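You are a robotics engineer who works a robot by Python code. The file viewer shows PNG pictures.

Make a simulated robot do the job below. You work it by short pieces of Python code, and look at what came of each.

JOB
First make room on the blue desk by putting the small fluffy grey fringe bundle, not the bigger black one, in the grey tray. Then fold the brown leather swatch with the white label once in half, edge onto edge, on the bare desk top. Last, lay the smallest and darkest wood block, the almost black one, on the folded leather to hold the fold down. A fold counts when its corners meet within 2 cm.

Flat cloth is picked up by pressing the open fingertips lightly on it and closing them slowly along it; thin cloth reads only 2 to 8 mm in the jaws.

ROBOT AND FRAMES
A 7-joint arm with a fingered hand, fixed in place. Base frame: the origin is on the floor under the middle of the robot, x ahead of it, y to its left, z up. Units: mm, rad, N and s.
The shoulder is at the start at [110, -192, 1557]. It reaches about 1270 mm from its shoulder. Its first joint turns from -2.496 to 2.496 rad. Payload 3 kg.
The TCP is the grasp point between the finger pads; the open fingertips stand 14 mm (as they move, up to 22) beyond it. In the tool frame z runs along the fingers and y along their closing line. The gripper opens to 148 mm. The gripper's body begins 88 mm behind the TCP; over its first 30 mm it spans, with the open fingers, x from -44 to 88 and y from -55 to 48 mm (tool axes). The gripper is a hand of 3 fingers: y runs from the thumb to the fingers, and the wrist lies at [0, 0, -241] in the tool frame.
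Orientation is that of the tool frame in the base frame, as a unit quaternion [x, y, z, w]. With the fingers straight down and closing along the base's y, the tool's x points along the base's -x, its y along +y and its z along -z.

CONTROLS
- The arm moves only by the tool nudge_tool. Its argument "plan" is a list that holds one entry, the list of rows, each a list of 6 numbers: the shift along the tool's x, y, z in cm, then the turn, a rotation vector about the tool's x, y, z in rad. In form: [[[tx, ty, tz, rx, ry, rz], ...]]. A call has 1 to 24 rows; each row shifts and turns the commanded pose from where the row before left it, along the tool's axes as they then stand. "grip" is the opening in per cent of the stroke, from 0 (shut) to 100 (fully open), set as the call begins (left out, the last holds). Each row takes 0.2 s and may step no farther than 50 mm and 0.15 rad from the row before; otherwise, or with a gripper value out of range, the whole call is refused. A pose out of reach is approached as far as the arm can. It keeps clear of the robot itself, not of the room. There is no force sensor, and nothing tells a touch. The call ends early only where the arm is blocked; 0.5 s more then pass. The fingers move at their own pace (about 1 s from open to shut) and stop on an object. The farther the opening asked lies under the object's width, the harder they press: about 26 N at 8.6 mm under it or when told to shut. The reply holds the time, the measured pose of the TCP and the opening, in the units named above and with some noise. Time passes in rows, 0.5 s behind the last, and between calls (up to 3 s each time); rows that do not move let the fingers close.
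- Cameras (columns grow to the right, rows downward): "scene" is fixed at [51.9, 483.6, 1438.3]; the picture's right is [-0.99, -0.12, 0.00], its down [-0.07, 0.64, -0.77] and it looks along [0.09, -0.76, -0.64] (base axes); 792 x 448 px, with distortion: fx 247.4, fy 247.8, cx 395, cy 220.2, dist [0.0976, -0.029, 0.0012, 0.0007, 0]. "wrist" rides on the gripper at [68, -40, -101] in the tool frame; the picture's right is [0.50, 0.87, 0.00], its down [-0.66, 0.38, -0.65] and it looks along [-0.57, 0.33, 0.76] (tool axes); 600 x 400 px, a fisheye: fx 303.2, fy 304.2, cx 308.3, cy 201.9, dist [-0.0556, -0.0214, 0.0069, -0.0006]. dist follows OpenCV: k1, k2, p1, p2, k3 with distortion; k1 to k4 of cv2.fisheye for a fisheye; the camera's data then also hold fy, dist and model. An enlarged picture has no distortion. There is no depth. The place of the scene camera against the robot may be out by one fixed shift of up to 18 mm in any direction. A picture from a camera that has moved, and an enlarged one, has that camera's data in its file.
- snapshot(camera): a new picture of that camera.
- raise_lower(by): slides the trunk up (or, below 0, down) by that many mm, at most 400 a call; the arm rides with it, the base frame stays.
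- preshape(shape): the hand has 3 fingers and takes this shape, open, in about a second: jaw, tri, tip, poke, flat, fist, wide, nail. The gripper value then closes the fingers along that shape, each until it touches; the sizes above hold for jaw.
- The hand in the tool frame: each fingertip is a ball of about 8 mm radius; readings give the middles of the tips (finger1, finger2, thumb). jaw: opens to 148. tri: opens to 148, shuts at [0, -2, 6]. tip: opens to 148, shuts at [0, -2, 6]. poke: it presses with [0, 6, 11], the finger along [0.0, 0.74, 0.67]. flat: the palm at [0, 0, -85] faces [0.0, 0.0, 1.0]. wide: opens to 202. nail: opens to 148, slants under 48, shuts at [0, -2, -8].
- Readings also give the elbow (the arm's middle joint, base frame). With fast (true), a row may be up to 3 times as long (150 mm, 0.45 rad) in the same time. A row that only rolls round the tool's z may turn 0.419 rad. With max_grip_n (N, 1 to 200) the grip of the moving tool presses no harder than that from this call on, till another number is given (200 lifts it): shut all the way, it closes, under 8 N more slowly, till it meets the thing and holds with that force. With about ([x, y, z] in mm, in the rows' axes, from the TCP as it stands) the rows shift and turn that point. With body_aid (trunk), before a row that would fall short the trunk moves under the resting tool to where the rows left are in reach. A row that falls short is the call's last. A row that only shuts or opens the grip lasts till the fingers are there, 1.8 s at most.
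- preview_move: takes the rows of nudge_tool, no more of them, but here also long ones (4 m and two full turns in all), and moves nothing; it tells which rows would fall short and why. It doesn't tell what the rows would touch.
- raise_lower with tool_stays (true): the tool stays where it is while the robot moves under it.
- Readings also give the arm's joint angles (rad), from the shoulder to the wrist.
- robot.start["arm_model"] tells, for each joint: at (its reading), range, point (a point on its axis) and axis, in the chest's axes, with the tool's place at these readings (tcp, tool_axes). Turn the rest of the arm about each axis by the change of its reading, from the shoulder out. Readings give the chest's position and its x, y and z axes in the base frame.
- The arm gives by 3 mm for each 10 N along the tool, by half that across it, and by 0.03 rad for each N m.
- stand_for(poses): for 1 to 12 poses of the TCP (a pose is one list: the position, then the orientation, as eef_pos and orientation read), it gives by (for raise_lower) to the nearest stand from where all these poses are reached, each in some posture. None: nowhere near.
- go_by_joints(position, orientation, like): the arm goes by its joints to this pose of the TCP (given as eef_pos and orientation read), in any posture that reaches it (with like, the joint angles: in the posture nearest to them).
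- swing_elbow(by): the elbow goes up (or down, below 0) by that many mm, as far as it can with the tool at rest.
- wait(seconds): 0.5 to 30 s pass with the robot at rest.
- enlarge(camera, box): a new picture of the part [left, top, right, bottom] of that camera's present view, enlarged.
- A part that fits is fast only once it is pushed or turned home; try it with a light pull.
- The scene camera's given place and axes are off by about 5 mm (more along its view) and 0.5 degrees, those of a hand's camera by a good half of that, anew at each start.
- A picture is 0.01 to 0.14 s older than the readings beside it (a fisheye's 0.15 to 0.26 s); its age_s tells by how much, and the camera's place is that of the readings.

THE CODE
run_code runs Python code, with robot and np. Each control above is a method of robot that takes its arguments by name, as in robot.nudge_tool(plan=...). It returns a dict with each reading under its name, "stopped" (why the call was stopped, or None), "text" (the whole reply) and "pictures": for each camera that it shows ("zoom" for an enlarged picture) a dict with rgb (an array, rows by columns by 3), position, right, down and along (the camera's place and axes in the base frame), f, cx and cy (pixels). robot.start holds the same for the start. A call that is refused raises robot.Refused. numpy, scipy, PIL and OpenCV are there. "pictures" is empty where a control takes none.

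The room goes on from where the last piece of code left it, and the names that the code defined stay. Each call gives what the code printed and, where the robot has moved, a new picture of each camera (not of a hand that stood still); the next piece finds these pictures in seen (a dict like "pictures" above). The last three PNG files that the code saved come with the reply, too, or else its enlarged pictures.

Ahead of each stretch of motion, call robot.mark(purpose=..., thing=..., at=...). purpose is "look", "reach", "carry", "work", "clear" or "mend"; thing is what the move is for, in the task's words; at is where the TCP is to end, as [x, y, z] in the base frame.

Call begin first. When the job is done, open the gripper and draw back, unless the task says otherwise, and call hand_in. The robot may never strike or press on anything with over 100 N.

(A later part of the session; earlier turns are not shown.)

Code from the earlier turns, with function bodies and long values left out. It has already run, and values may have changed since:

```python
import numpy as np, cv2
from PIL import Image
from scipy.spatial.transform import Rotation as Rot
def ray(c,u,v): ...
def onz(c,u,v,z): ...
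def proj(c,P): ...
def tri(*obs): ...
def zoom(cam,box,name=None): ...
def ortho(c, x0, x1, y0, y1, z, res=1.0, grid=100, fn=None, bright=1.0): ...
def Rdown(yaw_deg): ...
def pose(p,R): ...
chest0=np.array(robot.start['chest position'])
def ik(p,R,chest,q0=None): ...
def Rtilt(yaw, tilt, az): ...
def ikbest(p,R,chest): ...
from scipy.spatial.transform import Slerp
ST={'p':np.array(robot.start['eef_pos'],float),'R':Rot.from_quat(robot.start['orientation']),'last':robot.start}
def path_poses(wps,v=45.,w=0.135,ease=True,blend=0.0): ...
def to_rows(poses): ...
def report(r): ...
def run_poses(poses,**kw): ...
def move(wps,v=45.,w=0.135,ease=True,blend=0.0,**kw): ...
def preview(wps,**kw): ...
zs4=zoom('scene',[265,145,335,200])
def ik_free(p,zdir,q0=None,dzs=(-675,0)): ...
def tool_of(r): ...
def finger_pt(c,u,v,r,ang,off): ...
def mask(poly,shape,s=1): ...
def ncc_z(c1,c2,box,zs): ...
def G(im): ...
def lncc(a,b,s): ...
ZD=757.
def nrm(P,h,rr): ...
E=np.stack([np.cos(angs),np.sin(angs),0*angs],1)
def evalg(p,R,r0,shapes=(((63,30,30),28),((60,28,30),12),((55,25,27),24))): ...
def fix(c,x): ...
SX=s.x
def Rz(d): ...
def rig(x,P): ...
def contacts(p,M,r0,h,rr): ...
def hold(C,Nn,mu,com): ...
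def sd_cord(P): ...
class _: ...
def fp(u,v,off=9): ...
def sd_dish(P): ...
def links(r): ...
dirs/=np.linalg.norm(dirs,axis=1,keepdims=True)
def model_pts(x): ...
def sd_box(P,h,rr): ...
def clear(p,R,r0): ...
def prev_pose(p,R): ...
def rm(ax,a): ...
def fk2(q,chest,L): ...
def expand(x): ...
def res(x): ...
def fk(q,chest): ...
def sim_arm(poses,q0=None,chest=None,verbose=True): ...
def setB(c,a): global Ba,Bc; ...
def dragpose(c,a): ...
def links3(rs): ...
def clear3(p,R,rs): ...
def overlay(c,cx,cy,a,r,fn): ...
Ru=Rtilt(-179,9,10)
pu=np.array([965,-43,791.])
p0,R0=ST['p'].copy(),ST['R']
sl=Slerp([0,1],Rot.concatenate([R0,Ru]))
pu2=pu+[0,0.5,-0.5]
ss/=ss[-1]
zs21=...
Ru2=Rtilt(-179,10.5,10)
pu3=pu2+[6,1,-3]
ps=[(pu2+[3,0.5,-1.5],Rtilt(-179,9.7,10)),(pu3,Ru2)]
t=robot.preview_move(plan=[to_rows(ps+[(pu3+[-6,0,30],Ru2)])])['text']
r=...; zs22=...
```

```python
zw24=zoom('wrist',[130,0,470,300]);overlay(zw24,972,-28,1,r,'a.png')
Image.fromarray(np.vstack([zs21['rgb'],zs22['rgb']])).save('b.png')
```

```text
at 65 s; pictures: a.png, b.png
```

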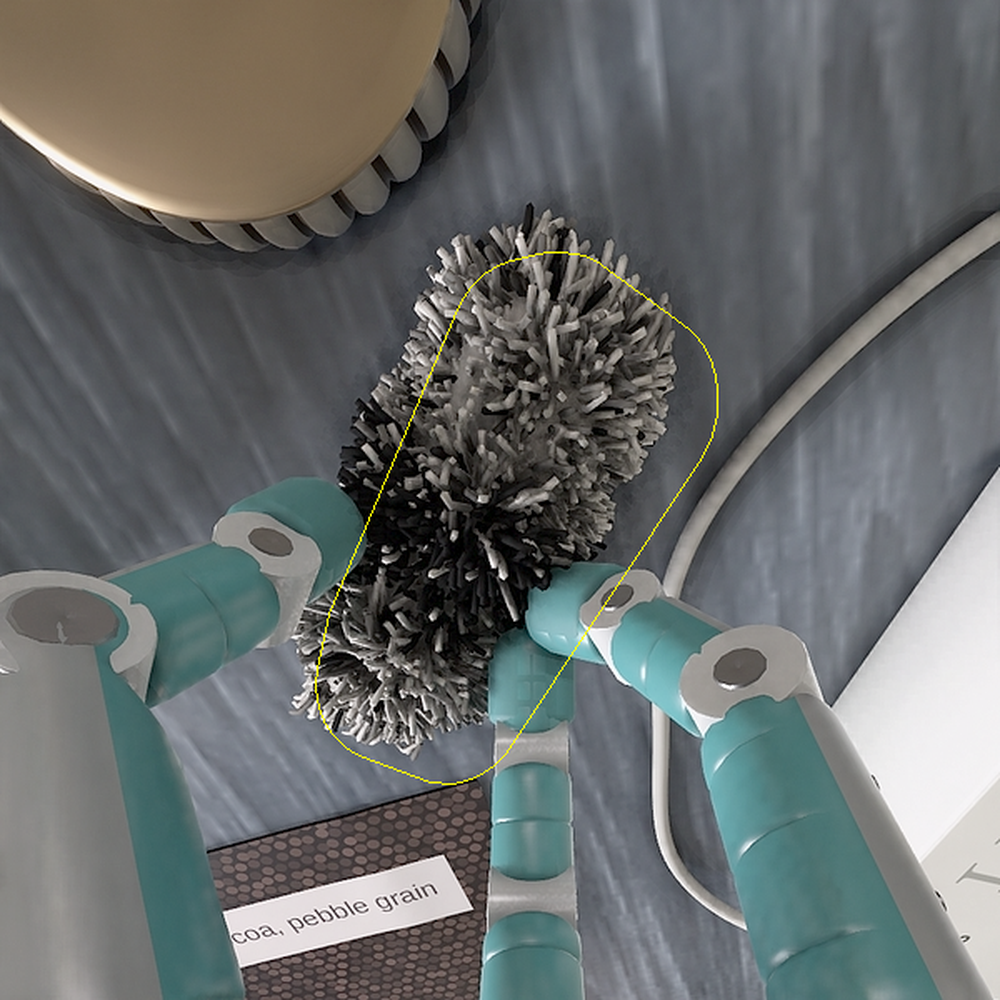

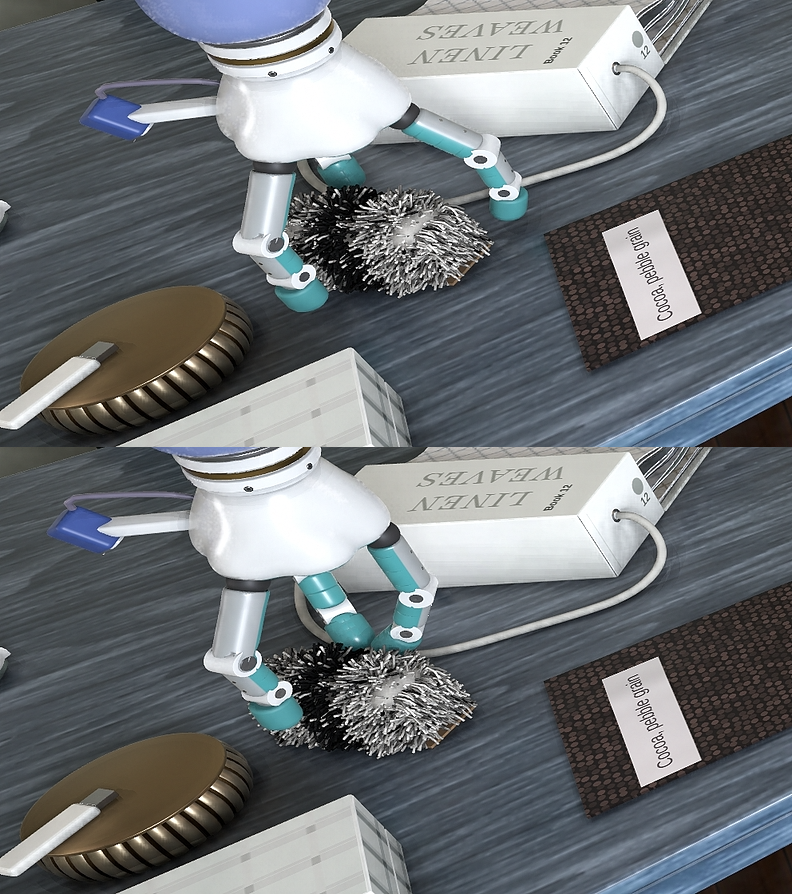

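```python
setB((975,-19,ZD+32),1)
Ru3=Rtilt(-179,11.5,10);pu4=np.array([973,-28,788.])
print(clear(pu4,Ru3,66))
p0=ST['p'].copy()
ps=[(p0+[0,1,1],Ru2),(p0+[2,4,2],Ru2),(p0+[5,9,1],Ru3),(pu4+[-1,-1,24],Ru3),(pu4+[0,0,13],Ru3),(pu4+[0,0,4],Ru3),(pu4,Ru3)]
t=robot.preview_move(plan=[to_rows(ps)])['text'];print(t)
if t.startswith('every row'):
    robot.mark(purpose='mend',thing='small fluffy grey fringe bundle',at=pu4.tolist())
    r=run_poses(ps,grip=78,max_grip_n=200);print(r['fingertips'])
    Wa=robot.snapshot(camera='wrist')['pictures']['wrist']
    if r['gripper_width']>105 and np.linalg.norm(np.array(r['eef_pos'])-pu4)<4:
        r=run_poses([(pu4,Ru3)]*5,grip=20);print(r['fingertips'])
    Wc=robot.snapshot(camera='wrist')['pictures']['wrist']
    Image.fromarray((255*(np.hstack([Wa['rgb'],Wc['rgb']])/255.)**0.7).astype(np.uint8)).save('a.png')
```

```text
[ 4.3 16.8  5.3 18.7]
every row is in reach
fingertips at the last pose, as now bent (base frame): [[981.0, -31.0, 783.0], [968.0, -31.0, 781.0], [973.0, 17.0, 784.0]]
t 67.3 pos [972.9, -29.5, 789.8] err [-0.1 -1.5  1.8] ang [-0.001  0.004 -0.001] w 111.8 q [0.169, 0.468, -0.246, 0.063, -0.106, -0.492, 1.864] stop None
[[57.3, 33.3, 6.0], [-56.1, 32.8, 6.4], [-0.2, -65.1, 5.4]]
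t 69.7 pos [972.8, -29.8, 789.5] err [-0.2 -1.8  1.5] ang [-0.001  0.004 -0.001] w 44.0 q [0.169, 0.468, -0.246, 0.065, -0.108, -0.494, 1.864] stop None
[[5.8, 10.5, -2.1], [-4.7, 10.8, -1.8], [0.1, -33.0, 3.2]]
at 70 s; pictures: scene, wrist, a.png
```

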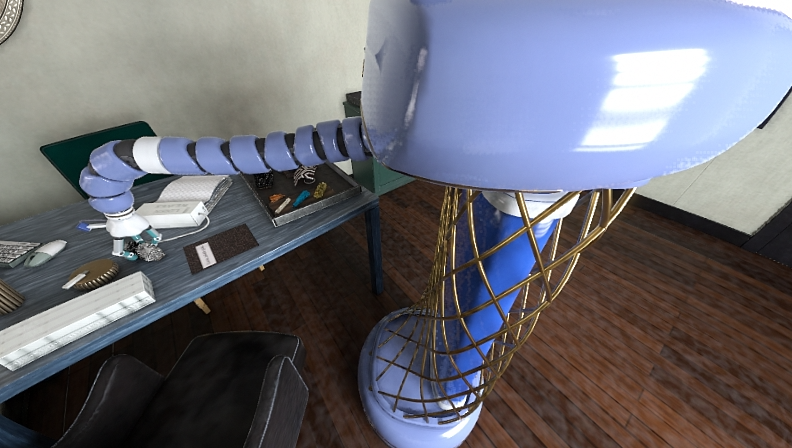

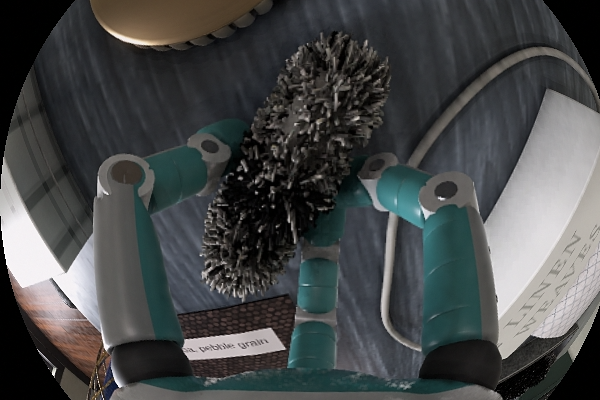

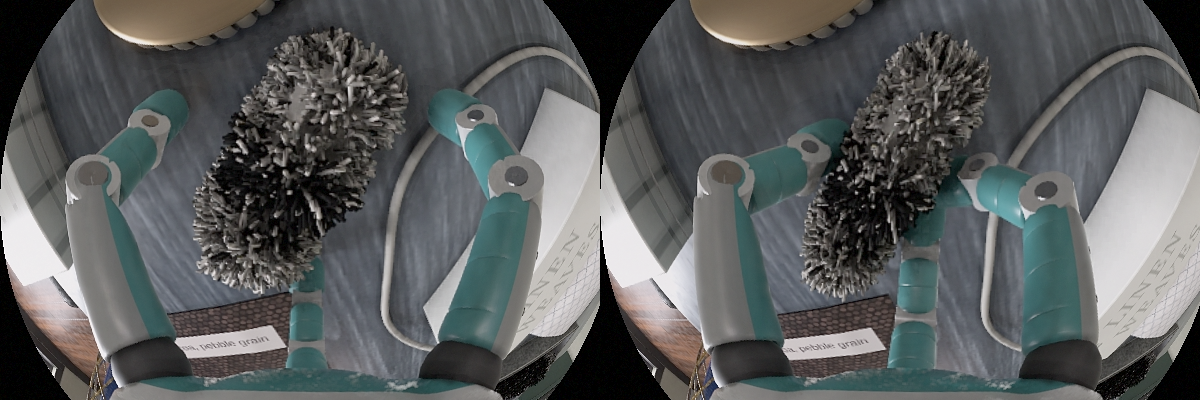

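```python
p1=pu4+[-10,-2,45]
robot.mark(purpose='carry',thing='small fluffy grey fringe bundle',at=p1.tolist())
r=move([(p1,Ru3)],v=13);print(r['fingertips'])
Wd=robot.snapshot(camera='wrist')['pictures']['wrist']
Image.fromarray((255*(np.hstack([Wc['rgb'],Wd['rgb']])/255.)**0.7).astype(np.uint8)).save('a.png')
zs23=zoom('scene',[90,190,210,280]);Image.fromarray(zs23['rgb']).save('b.png')
```

```text
t 71.1 pos [962.6, -31.7, 832.3] err [-0.4 -1.7 -0.7] ang [-0.001  0.002 -0.003] w 44.0 q [0.239, 0.45, -0.302, 0.12, -0.161, -0.557, 1.864] stop None
[[5.8, 10.5, -2.1], [-4.7, 10.8, -1.8], [0.1, -33.0, 3.2]]
at 71 s; pictures: scene, wrist, a.png, b.png
```

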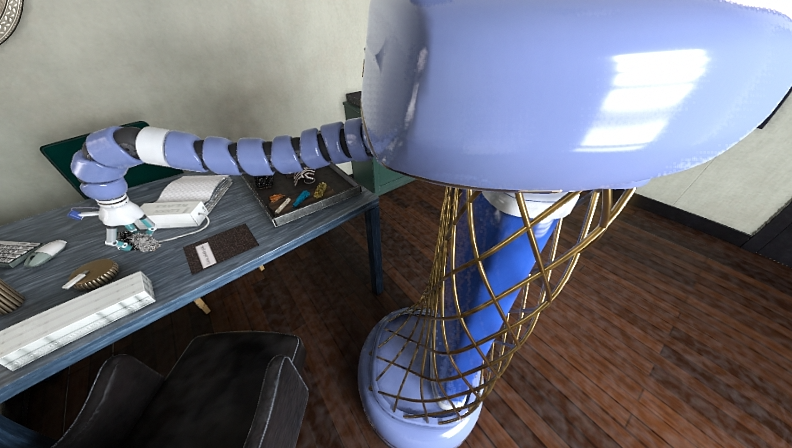

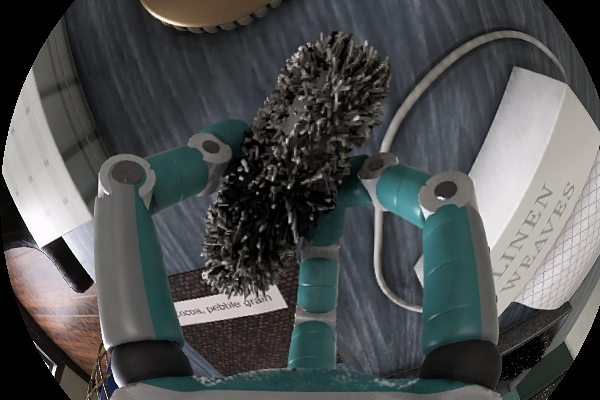

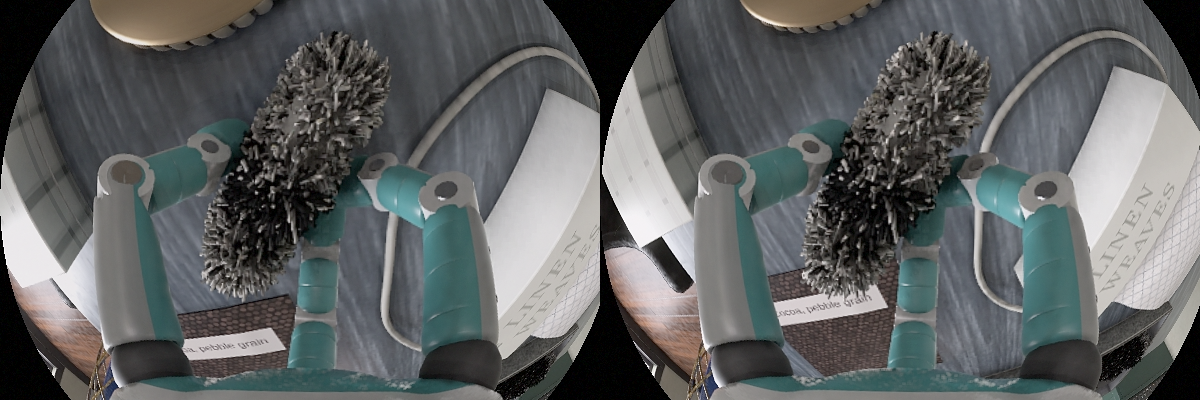

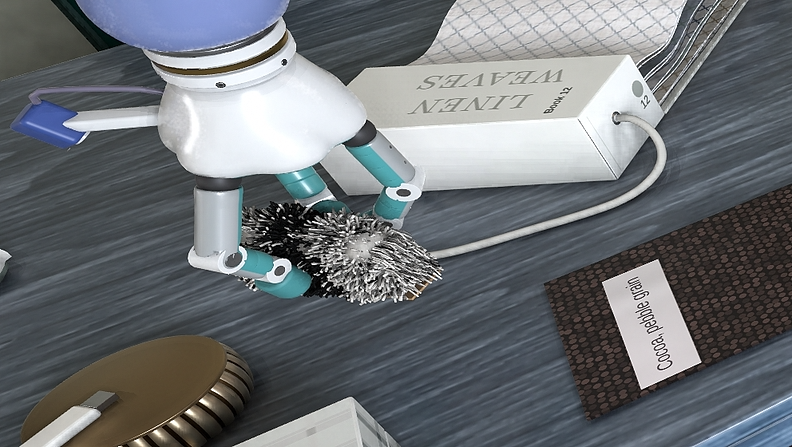

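```python
TO=np.array([618,-205.]);Tu=np.array([-0.713,-0.701]);Tv=np.array([0.701,-0.713])
def tray(u,v): return TO+u*Tu+v*Tv
print(tray(348,165))
Rt=Rz(-46)*Ru3
qn=np.array(ST['last']['joint angles']);ch=np.array(ST['last']['chest position'])
def chain(poses,dz,q=None):
    q=qn if q is None else q;es=[];lo=1e9
    for p,R in poses:
        q,e=ik(np.array(p,float),R,chest0+[0,0,dz],q);es.append(round(e));lo=min(lo,fk(q,chest0+[0,0,dz])[2][2:11,2].min())
    return es,q.round(2),round(lo)
for dz in (-130,-80,-30,20,70):
    sl=Slerp([0,1],Rot.concatenate([Ru3,Rt]))
    a=np.array([963,-32,832+dz+210.]);b=np.array([480,-570,905.])
    print(dz,chain([(a+(b-a)*s,sl(s)) for s in np.linspace(0,1,8)]+[((480,-570,797),Rt)],dz))
    print('   leather',chain([((820,-30,768),Rdown(-130)),((760,-90,860),Rdown(-130)),((690,-170,775),Rdown(-130))],dz),'block',chain([((690,-650,900),Rdown(-225)),((690,-650,800),Rdown(-225))],dz))
```

```text
[ 485.541 -566.593]
-130 ([0, 0, 0, 0, 1, 1, 1, 4, 0], array([ 0.92,  0.1 , -0.63,  0.56, -1.33, -0.62,  0.78]), 1014)
   leather ([0, 41, 62], array([ 0.7 ,  0.65, -0.63, -0.24,  0.53, -0.31,  0.84]), 1152) block ([0, 0], array([ 1.41,  0.33, -0.53,  0.15, -0.51, -0.61,  1.78]), 1089)
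-80 ([0, 0, 0, 0, 0, 0, 0, 0, 0], array([ 1.01,  0.06, -0.63,  0.54, -1.23, -0.59,  0.82]), 1053)
   leather ([0, 27, 35], array([ 0.64,  0.65, -0.63, -0.3 ,  0.65, -0.22,  0.74]), 1164) block ([0, 0], array([ 1.25,  0.3 , -0.42,  0.18, -0.49, -0.6 ,  1.71]), 1097)
-30 ([0, 0, 0, 0, 0, 0, 0, 0, 0], array([ 1.05,  0.04, -0.56,  0.52, -1.05, -0.58,  0.89]), 1064)
   leather ([0, 7, 16], array([ 0.66,  0.62, -0.63, -0.3 ,  0.55, -0.19,  0.8 ]), 1171) block ([0, 0], array([ 1.06,  0.29, -0.29,  0.2 , -0.36, -0.59,  1.69]), 1113)
20 ([0, 0, 0, 0, 0, 0, 0, 0, 0], array([ 1.07,  0.02, -0.46,  0.49, -0.85, -0.57,  0.98]), 1072)
   leather ([0, 0, 0], array([ 0.73,  0.57, -0.63, -0.28,  0.26, -0.17,  0.99]), 1171) block ([0, 0], array([ 0.66,  0.29,  0.  ,  0.2 ,  0.  , -0.56,  1.69]), 1129)
70 ([0, 0, 0, 0, 0, 0, 0, 0, 0], array([ 1.1 ,  0.01, -0.38,  0.46, -0.66, -0.55,  1.08]), 1082)
   leather ([0, 0, 0], array([ 0.53,  0.53, -0.45, -0.3 ,  0.02, -0.13,  1.04]), 1169) block ([0, 0], array([ 0.65,  0.32,  0.01,  0.12,  0.01, -0.48,  1.69]), 1168)
at 71 s; pictures: none, as the robot has not moved
```

```python
hov=np.array([478,-570,890.])
robot.mark(purpose='carry',thing='small fluffy grey fringe bundle',at=hov.tolist())
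r=robot.raise_lower(by=120);ST['p']=ST['p']+[0,0,120];report(r)
wps=[((720,-300,930),Rz(-25)*Ru3),((540,-510,905),Rz(-42)*Ru3),(hov,Rt)]
ps=path_poses(wps,v=44,blend=1.5)
t=robot.preview_move(plan=[to_rows(ps)])['text'];print(len(ps),t)
if t.startswith('every row'):
    r=run_poses(ps);print(r['fingertips'],r['elbow'],r['chest position'])
    W5=robot.snapshot(camera='wrist')['pictures']['wrist']
    zw25=zoom('wrist',[100,0,500,300]);zs24=zoom('scene',[230,110,390,240])
```

```text
t 73.2 pos [962.2, -31.3, 953.6] err [-0.8 -1.3  0.6] ang [ 0.001  0.004 -0.001] w 44.0 q [0.243, 0.452, -0.304, 0.117, -0.157, -0.553, 1.868] stop None
18 every row is in reach
fingertips at the last pose, as now bent (base frame): [[473.0, -582.0, 894.0], [466.0, -574.0, 891.0], [501.0, -547.0, 888.0]]
t 77.4 pos [475.7, -570.5, 891.5] err [-2.3 -0.5  1.5] ang [ 0.006  0.001 -0.002] w 44.0 q [0.827, 0.136, -0.564, 0.592, -1.381, -0.688, 0.742] stop None
[[5.8, 10.5, -2.1], [-4.7, 10.8, -1.8], [0.1, -33.0, 3.2]] [447.8, -285.6, 1107.7] [1.2, -3.0, 1382.6]
at 77 s; pictures: scene, wrist, 212_zoom.png, 213_zoom.png
```

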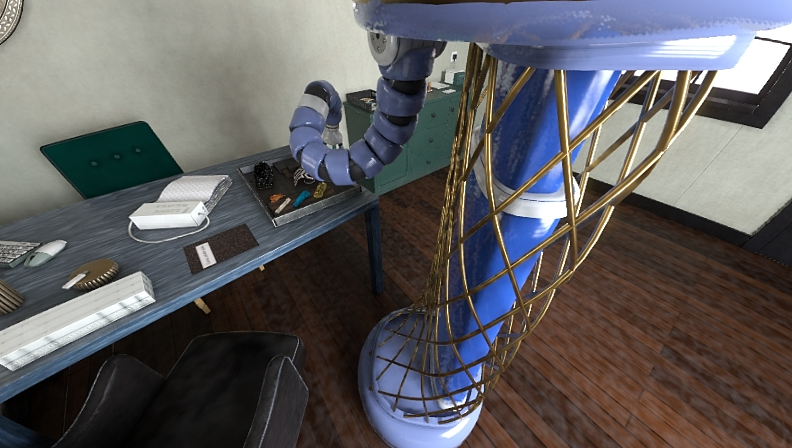

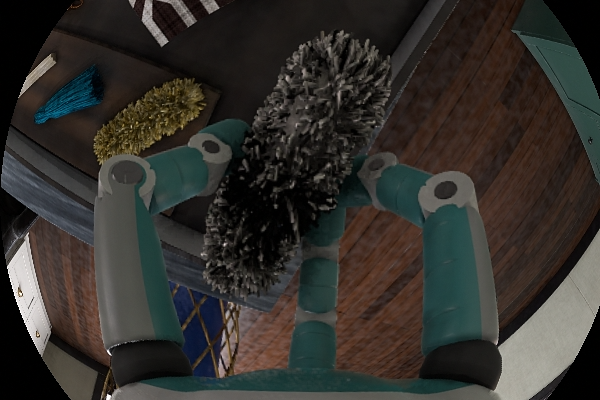

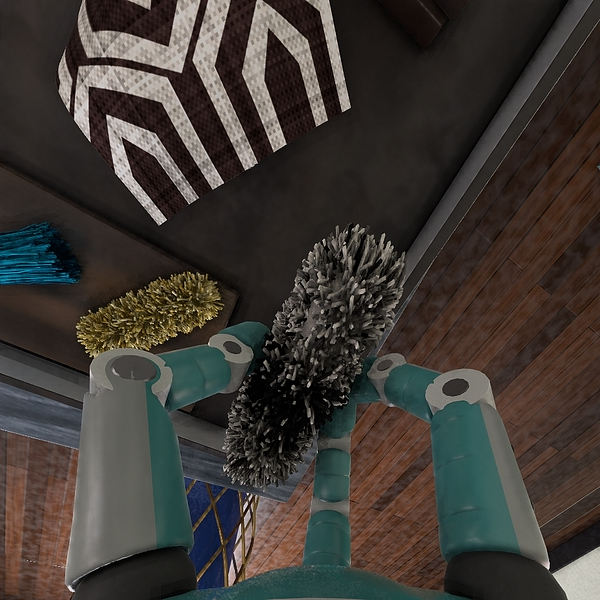

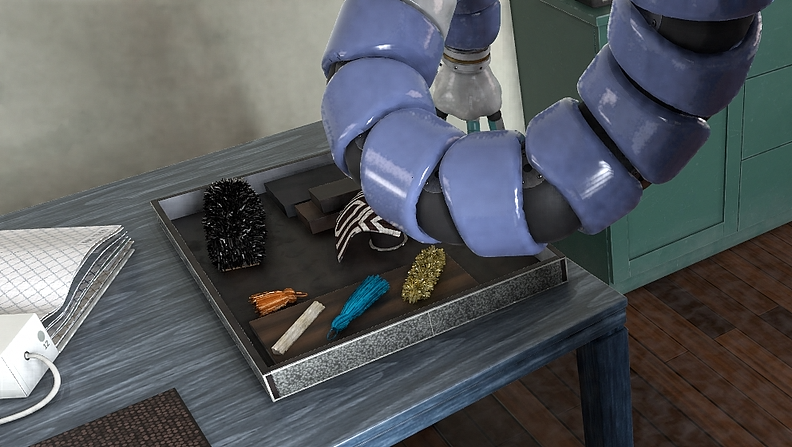

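```python
T4=fix(zs4,SX)
print('plank corner',tri((zw25,238,294),(T4,683,388)),'  brown block corner',tri((zw25,420,52),(T4,540,190)))
print('cloth corners',tri((zw25,160,225),(T4,497,277)),tri((zw25,350,108),(T4,533,180)))
a=ortho(zw25,350,750,-780,-400,ZD+6,res=0.6,grid=50,bright=1.9)
b=ortho(zw25,350,750,-780,-400,ZD+40,res=0.6,grid=50,bright=1.9)
Image.fromarray(np.hstack([a,b])).save('a.png')
```

```text
plank corner (array([ 490.83 , -514.335,  720.471]), [21.4, 21.4])   brown block corner (array([ 610.527, -678.168,  764.692]), [0.7, 0.7])
cloth corners (array([ 565.198, -501.16 ,  806.326]), [1.7, 1.7]) (array([ 587.544, -623.735,  802.677]), [0.8, 0.8])
at 77 s; pictures: a.png
```

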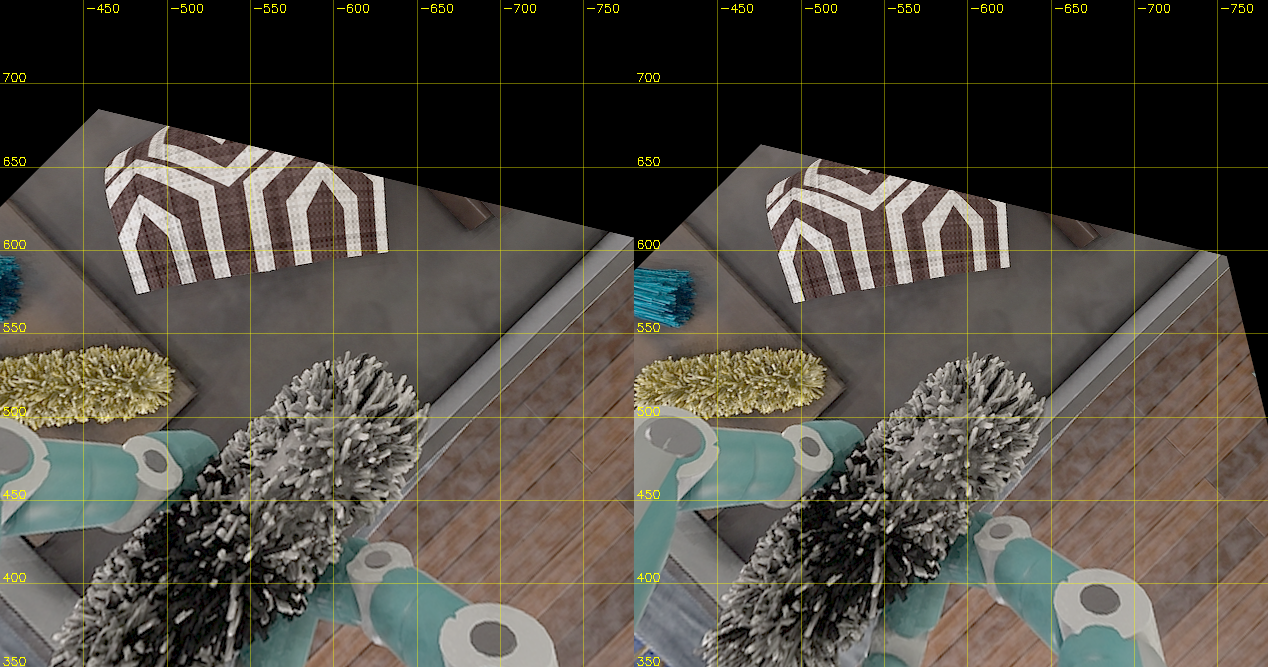

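```python
pl=np.array([478.5,-565,797.])
ps=path_poses([(pl+[0,0,25],Rt),(pl,Rt)],v=20)
ps=ps[:-1]+[(pl+[0,0,2.5],Rt),(pl,Rt)]
t=robot.preview_move(plan=[to_rows(ps)])['text'];print(len(ps),t)
sim_arm(ps[-1:])
if t.startswith('every row'):
    robot.mark(purpose='carry',thing='small fluffy grey fringe bundle',at=pl.tolist())
    r=run_poses(ps);print(r['fingertips'],r['elbow'])
    zw26=zoom('wrist',[100,0,500,300]);Image.fromarray((255*(zw26['rgb']/255.)**0.6).astype(np.uint8)).resize((900,900),Image.LANCZOS).save('a.png')
    zs25=zoom('scene',[270,130,390,230]);Image.fromarray((255*(zs25['rgb']/255.)**0.8).astype(np.uint8)).save('b.png')
```

```text
7 every row is in reach
fingertips at the last pose, as now bent (base frame): [[473.0, -577.0, 801.0], [466.0, -569.0, 798.0], [501.0, -542.0, 795.0]]
[ 478. -565.  797.] e 0.0 q [ 0.96  0.06 -0.62  0.55 -1.25 -0.6   0.82] low [ 316. -163. 1044.] elbow [ 424. -268. 1063.]
t 79.2 pos [478.3, -566.4, 798.4] err [-0.2 -1.4  1.4] ang [-0.004  0.003 -0.001] w 44.0 q [0.901, 0.068, -0.529, 0.562, -1.122, -0.641, 0.862] stop None
[[5.8, 10.5, -2.1], [-4.7, 10.8, -1.8], [0.1, -33.0, 3.2]] [416.2, -271.0, 1034.9]
at 79 s; pictures: scene, wrist, a.png, b.png
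```

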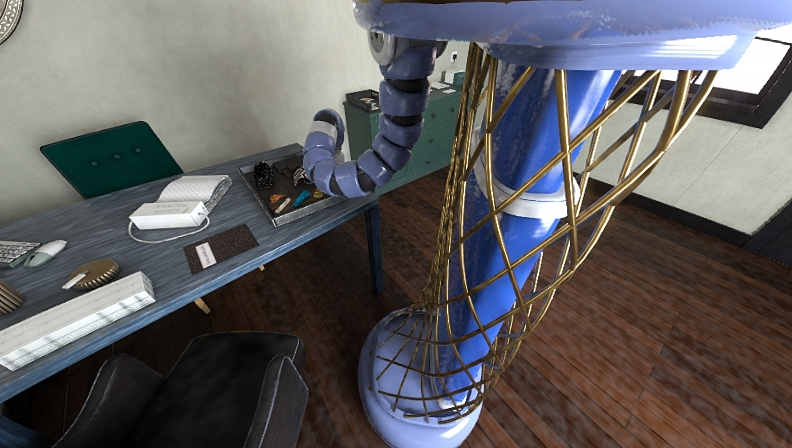

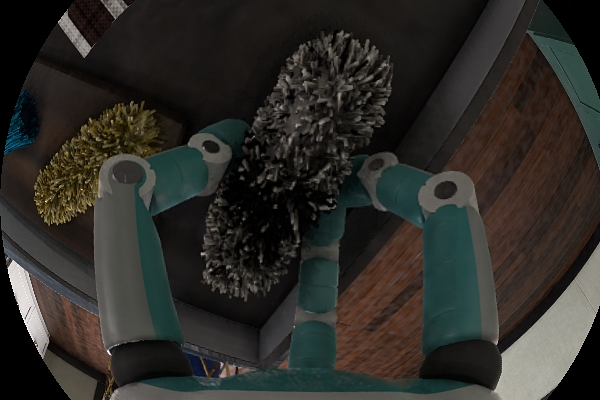

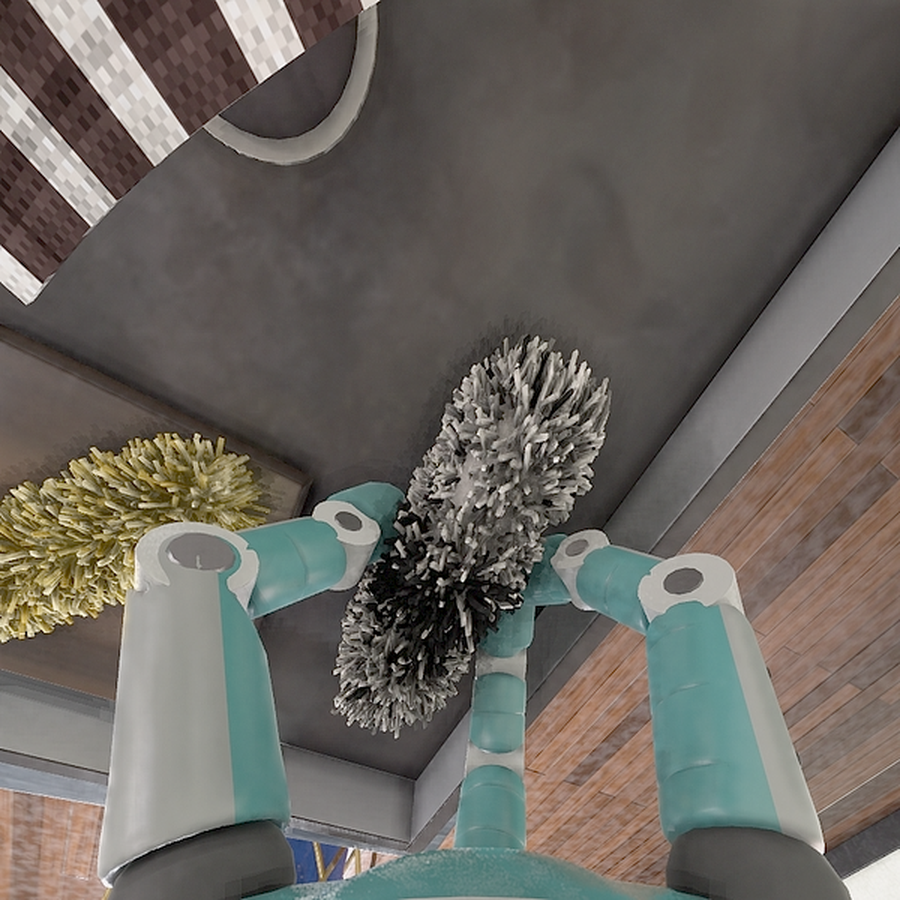

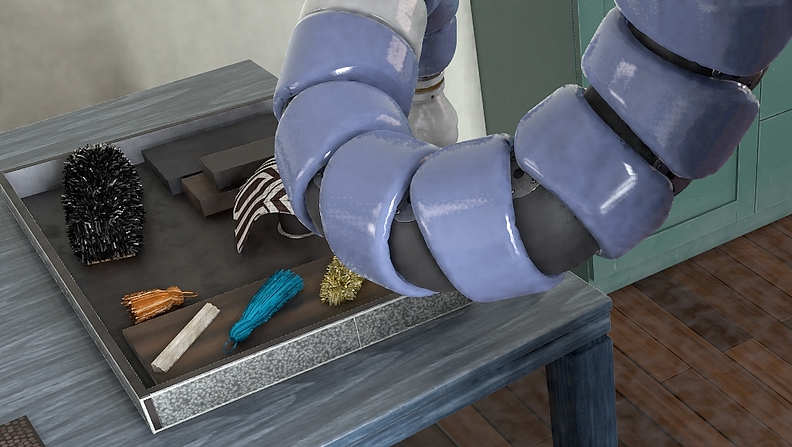

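```python
robot.mark(purpose='clear',thing='small fluffy grey fringe bundle',at=(pl+[0,0,140]).tolist())
r=run_poses([(pl+[0,0,-1],Rt)]*3,grip=59);print(r['fingertips'])
Wa=robot.snapshot(camera='wrist')['pictures']['wrist']
if r['gripper_width']>78:
    r=robot.raise_lower(by=140);ST['p']=ST['p']+[0,0,140];report(r);print(r['chest position'])
    zw27=zoom('wrist',[100,0,500,300]);zw28=zoom('wrist',[150,0,450,60])
    Image.fromarray((255*(Wa['rgb']/255.)**0.6).astype(np.uint8)).save('a.png')
    Image.fromarray((255*(np.hstack([zw27['rgb'],zw28['rgb']])/255.)**0.6).astype(np.uint8)).save('b.png')
    zL=zoom('scene',[175,215,265,285]);Image.fromarray(zL['rgb']).save('c.png')
```

```text
t 80.4 pos [477.0, -565.7, 797.5] err [-1.5 -0.7  1.5] ang [-0.004  0.003 -0.001] w 89.7 q [0.901, 0.068, -0.529, 0.562, -1.119, -0.641, 0.86] stop None
[[44.1, 26.9, 5.0], [-43.0, 25.8, 5.4], [0.0, -56.0, 6.8]]
t 82.5 pos [476.9, -565.5, 936.8] err [-1.6 -0.5  0.8] ang [ 0.001  0.005 -0.001] w 87.8 q [0.902, 0.068, -0.529, 0.562, -1.117, -0.641, 0.86] stop None
[2.6, -2.5, 1521.9]
at 83 s; pictures: scene, wrist, a.png, b.png, c.png
```

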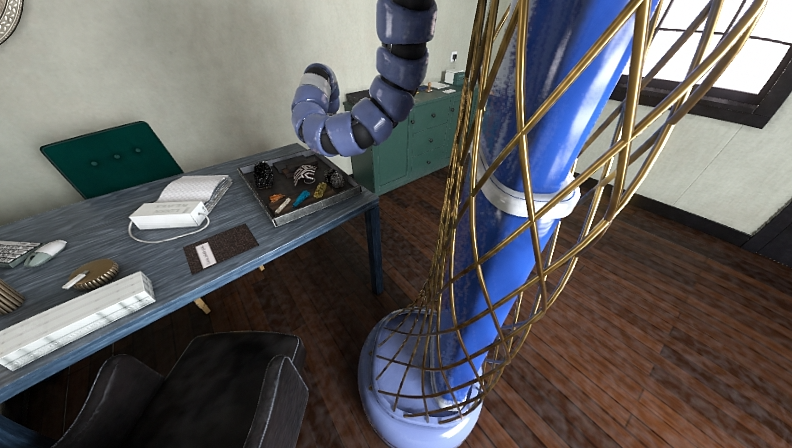

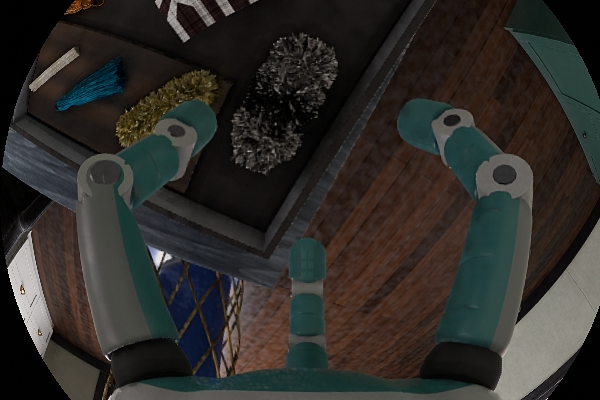

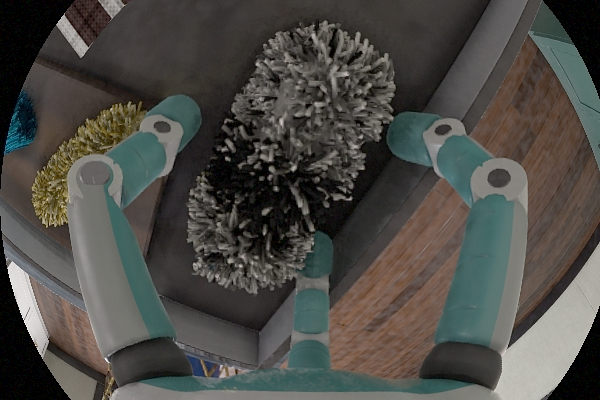

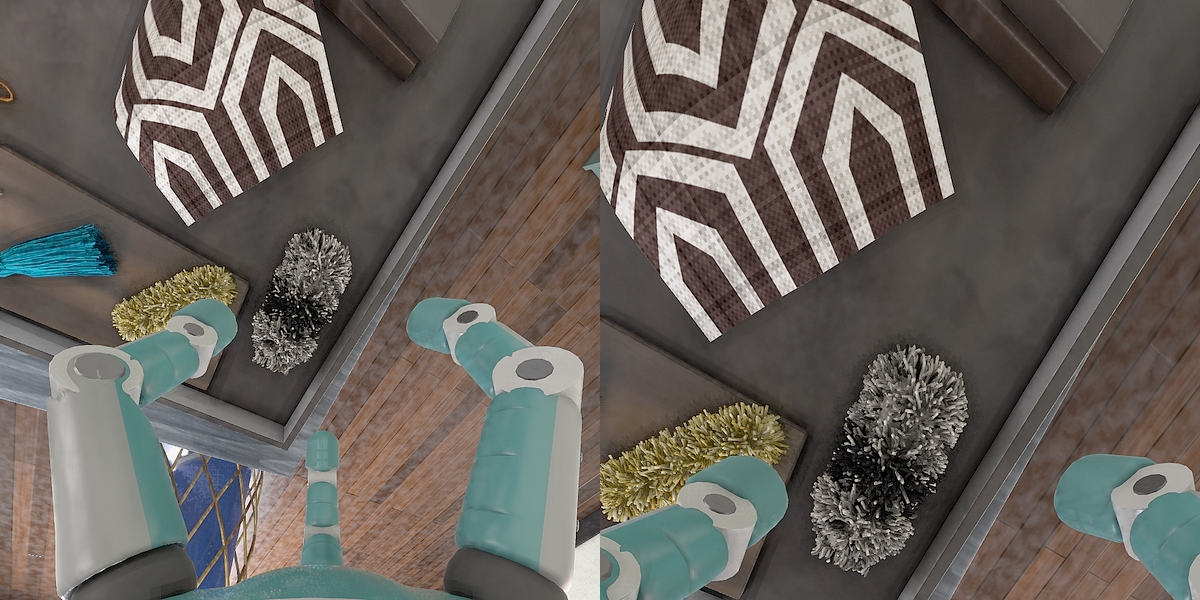

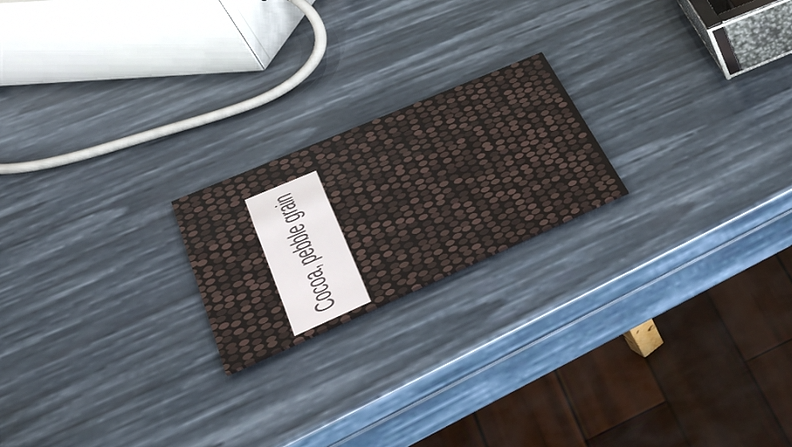

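```python
CL=fix(zL,SX)
LA,LB,LC,LD=[onz(CL,*p,ZD+2) for p in [(172,201),(227,375),(629,193),(541,53)]]
print(LA,LB,LC,LD,np.linalg.norm(LA-LB),np.linalg.norm(LB-LC),np.linalg.norm(LC-LD),np.linalg.norm(LD-LA))
Em=(LA+LB)/2;Fm=(LC+LD)/2;ax=(Fm-Em)/np.linalg.norm(Fm-Em);AZ=np.degrees(np.arctan2(-ax[1],-ax[0]));print(Em,Fm,AZ)
YAW=AZ-270
qn=np.array(ST['last']['joint angles']);ch=np.array(ST['last']['chest position'])
hovL=Em+43*ax+[0,0,70]
sl=Slerp([0,1],Rot.concatenate([ST['R'],Rdown(YAW)]))
q=sim_arm([(ST['p']+(hovL-ST['p'])*s,sl(s)) for s in np.linspace(0.2,1,5)]+[(Em+43*ax+[0,0,13],Rdown(YAW)),(Em+70*ax+[0,0,65],Rtilt(YAW,10,AZ)),(Em+120*ax+[0,0,80],Rtilt(YAW,25,AZ)),(Em+175*ax+[0,0,30],Rtilt(YAW,35,AZ))])
wps=[((640,-330,925),sl(.55)),(hovL+[-25,-40,30],sl(.92)),(hovL,Rdown(YAW))]
ps=path_poses(wps,v=44,blend=1.5);print(len(ps),robot.preview_move(plan=[to_rows(ps)])['text'])
```

```text
[883.054 -68.244 759.   ] [763.493  42.668 759.   ] [ 625.132 -103.299  759.   ] [ 745.011 -213.526  759.   ] 163.08299665440214 201.12181128564302 162.85243868312187 200.40644282646974
[823.274 -12.788 759.   ] [ 685.072 -158.412  759.   ] 46.49800112771072
[ 542. -461.  915.] e 0.0 q [ 0.7   0.05 -0.59  0.54 -1.24 -0.6   1.08] low [ 369. -129. 1168.] elbow [ 425. -182. 1183.]
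[ 605. -357.  893.] e 0.0 q [ 0.6   0.05 -0.63  0.49 -1.29 -0.57  1.37] low [ 358.  -81. 1176.] elbow [ 426. -119. 1184.]
[ 668. -252.  872.] e 0.0 q [ 0.58  0.06 -0.63  0.4  -1.26 -0.56  1.71] low [ 359.  -65. 1174.] elbow [ 436.  -84. 1178.]
[ 731. -148.  850.] e 0.0 q [ 0.64  0.11 -0.6   0.28 -1.12 -0.56  2.11] low [ 387.  -83. 1170.] elbow [ 466.  -81. 1171.]
[794. -44. 829.] e 0.0 q [ 0.46  0.26 -0.45  0.15 -0.59 -0.53  2.57] low [ 544. -105. 1178.] elbow [ 544. -105. 1178.]
[794. -44. 772.] e 0.0 q [ 0.38  0.29 -0.36  0.09 -0.45 -0.46  2.64] low [ 635.  -94. 1147.] elbow [ 561. -118. 1162.]
[775. -64. 824.] e 0.0 q [ 0.29  0.16 -0.36  0.31 -0.51 -0.56  2.28] low [ 477.  -90. 1116.] elbow [ 477.  -90. 1116.]
[ 741. -100.  839.] e 0.0 q [ 0.33  0.07 -0.36  0.43 -0.33 -0.57  2.01] low [ 406. -107. 1082.] elbow [ 406. -107. 1082.]
[ 703. -140.  789.] e 0.0 q [ 0.51  0.01 -0.33  0.43 -0.08 -0.54  1.79] low [ 353. -140. 1038.] elbow [ 353. -140. 1038.]
16 every row is in reach
fingertips at the last pose, as now bent (base frame): [[808.0, -93.0, 823.0], [742.0, -32.0, 823.0], [829.0, -7.0, 823.0]]
at 83 s; pictures: scene, wrist
```

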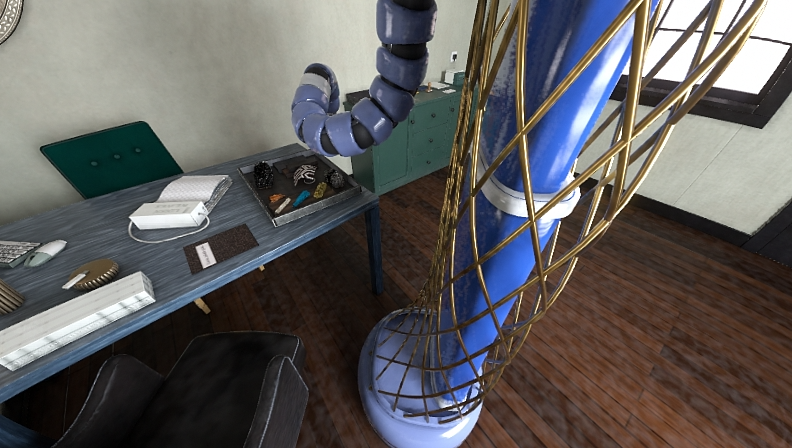

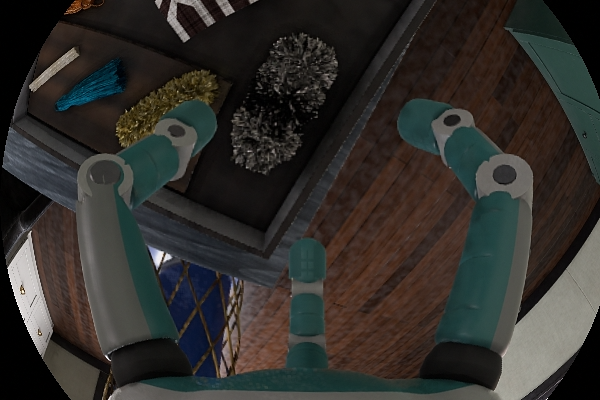

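```python
robot.mark(purpose='reach',thing='brown leather swatch',at=hovL.tolist())
r=run_poses(ps,grip=37);print(r['fingertips'],r['elbow'])
W6=robot.snapshot(camera='wrist')['pictures']['wrist']
zw30=zoom('wrist',[60,0,540,400]);zs30=zoom('scene',[150,180,280,290])
a=ortho(W6,600,920,-250,80,ZD+2,res=0.4,grid=50,bright=1.4,fn='a.png')
Image.fromarray(zs30['rgb']).save('b.png')
```

```text
t 86.3 pos [791.6, -44.5, 831.1] err [-2.1 -0.5  2.1] ang [-0.002  0.001 -0.001] w 54.2 q [0.463, 0.253, -0.449, 0.154, -0.606, -0.532, 2.564] stop None
[[30.1, 16.7, 5.6], [-30.2, 17.5, 5.8], [0.0, -34.1, 6.5]] [543.0, -103.1, 1175.0]
at 86 s; pictures: scene, wrist, a.png, b.png
```

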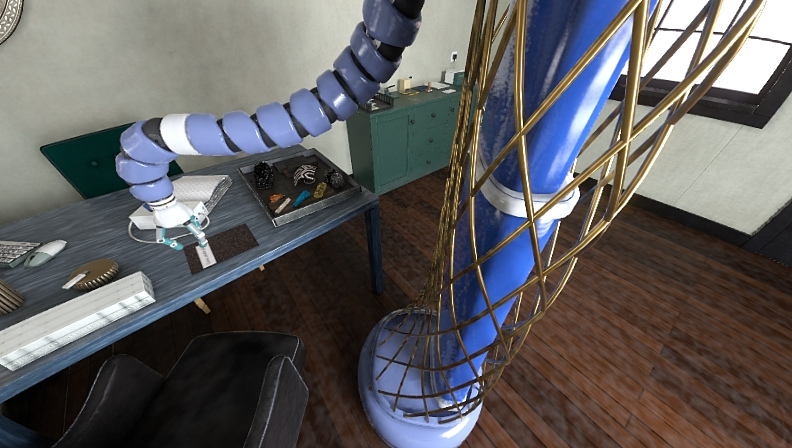

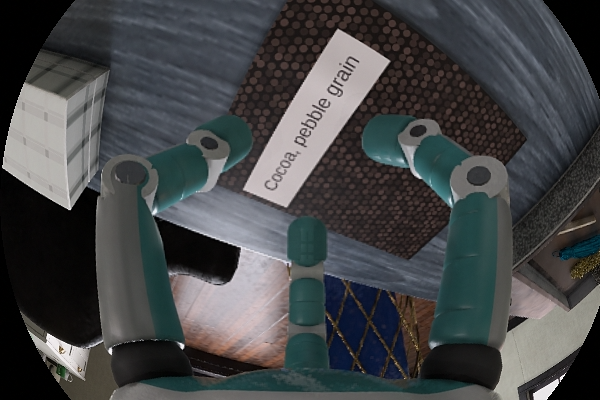

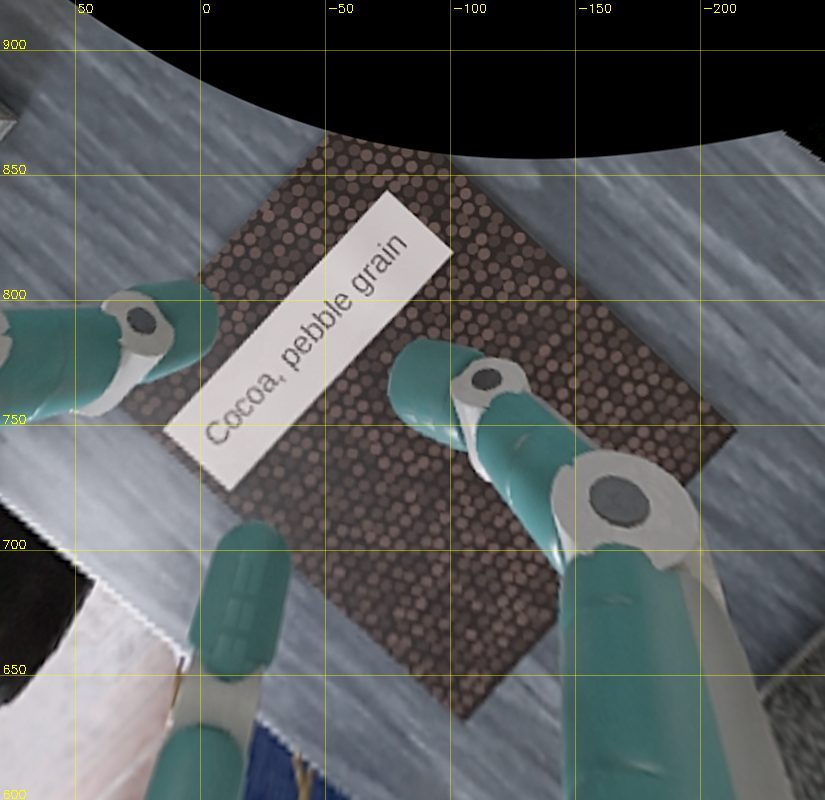

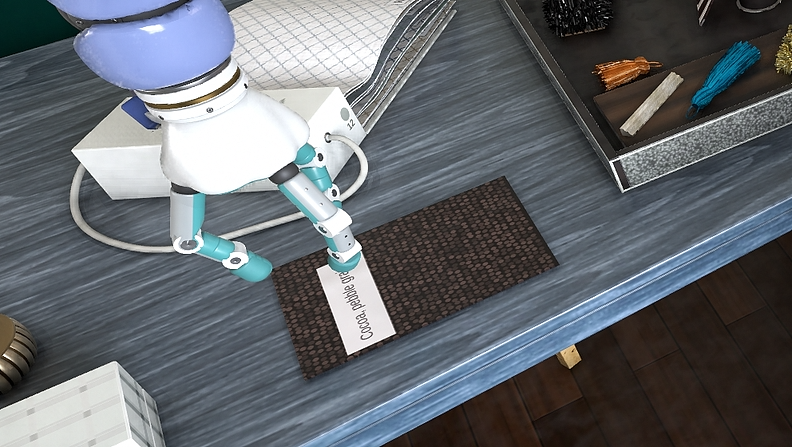

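```python
zw31=zoom('wrist',[200,0,420,220])
Em2=Em+[2,0,0]
pin=Em2+43*ax;pin[2]=778
err=np.array([-1.5,-0.5,1.0])
r=move([(pin-err,Rdown(YAW))],v=16)
print(r['fingertips'])
W7=robot.snapshot(camera='wrist')['pictures']['wrist']
zw32=zoom('wrist',[170,40,450,320]);zs32=zoom('scene',[170,220,240,285])
im=(255*(zw32['rgb']/255.)**0.75).astype(np.uint8).copy()
p,R=tool_of(r);T=R.apply(r['fingertips'])+p
for t in T:
    cv2.polylines(im,[cv2.convexHull(proj(zw32,t+8*dirs).astype(np.int32))],True,(255,255,0),1)
Image.fromarray(im).resize((1000,1000),Image.LANCZOS).save('a.png')
im=zs32['rgb'].copy();C=fix(zs32,SX)
for t in T:
    cv2.polylines(im,[cv2.convexHull(proj(C,t+8*dirs).astype(np.int32))],True,(255,255,0),1)
Image.fromarray(im).save('b.png')
def align(c1,c2,box,z):
    a=G(ortho(c1,*box,z,res=0.25,grid=0));b=G(ortho(c2,*box,z,res=0.25,grid=0))
    m=cv2.matchTemplate(a,b[24:-24,24:-24],cv2.TM_CCOEFF_NORMED);i=np.unravel_index(m.argmax(),m.shape)
    return round(float(m.max()),3),-(i[0]-24)*.25,-(i[1]-24)*.25
for z in (755,757,759,761,763,765):
    print(z,[align(zw31,zw32,b,z) for b in [(795,830,-75,-40),(745,780,-30,5)]])
```

```text
t 87.8 pos [797.3, -44.9, 777.1] err [ 0.1 -1.4  0.1] ang [ 0.001  0.004 -0.003] w 54.2 q [0.384, 0.293, -0.367, 0.087, -0.447, -0.464, 2.641] stop None
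[[30.1, 16.7, 5.6], [-30.2, 17.5, 5.8], [0.0, -34.1, 6.5]]
755 [(0.958, np.float64(0.0), np.float64(2.25)), (0.935, np.float64(-0.75), np.float64(2.75))]
757 [(0.949, np.float64(-0.5), np.float64(2.25)), (0.92, np.float64(-1.5), np.float64(3.0))]
759 [(0.929, np.float64(-0.75), np.float64(2.25)), (0.89, np.float64(-2.25), np.float64(3.25))]
761 [(0.901, np.float64(-1.25), np.float64(2.25)), (0.883, np.float64(-2.75), np.float64(3.5))]
763 [(0.868, np.float64(-1.75), np.float64(2.25)), (0.863, np.float64(-3.5), np.float64(3.75))]
765 [(0.836, np.float64(-2.25), np.float64(2.25)), (0.834, np.float64(-4.0), np.float64(4.0))]
at 88 s; pictures: scene, wrist, a.png, b.png
```

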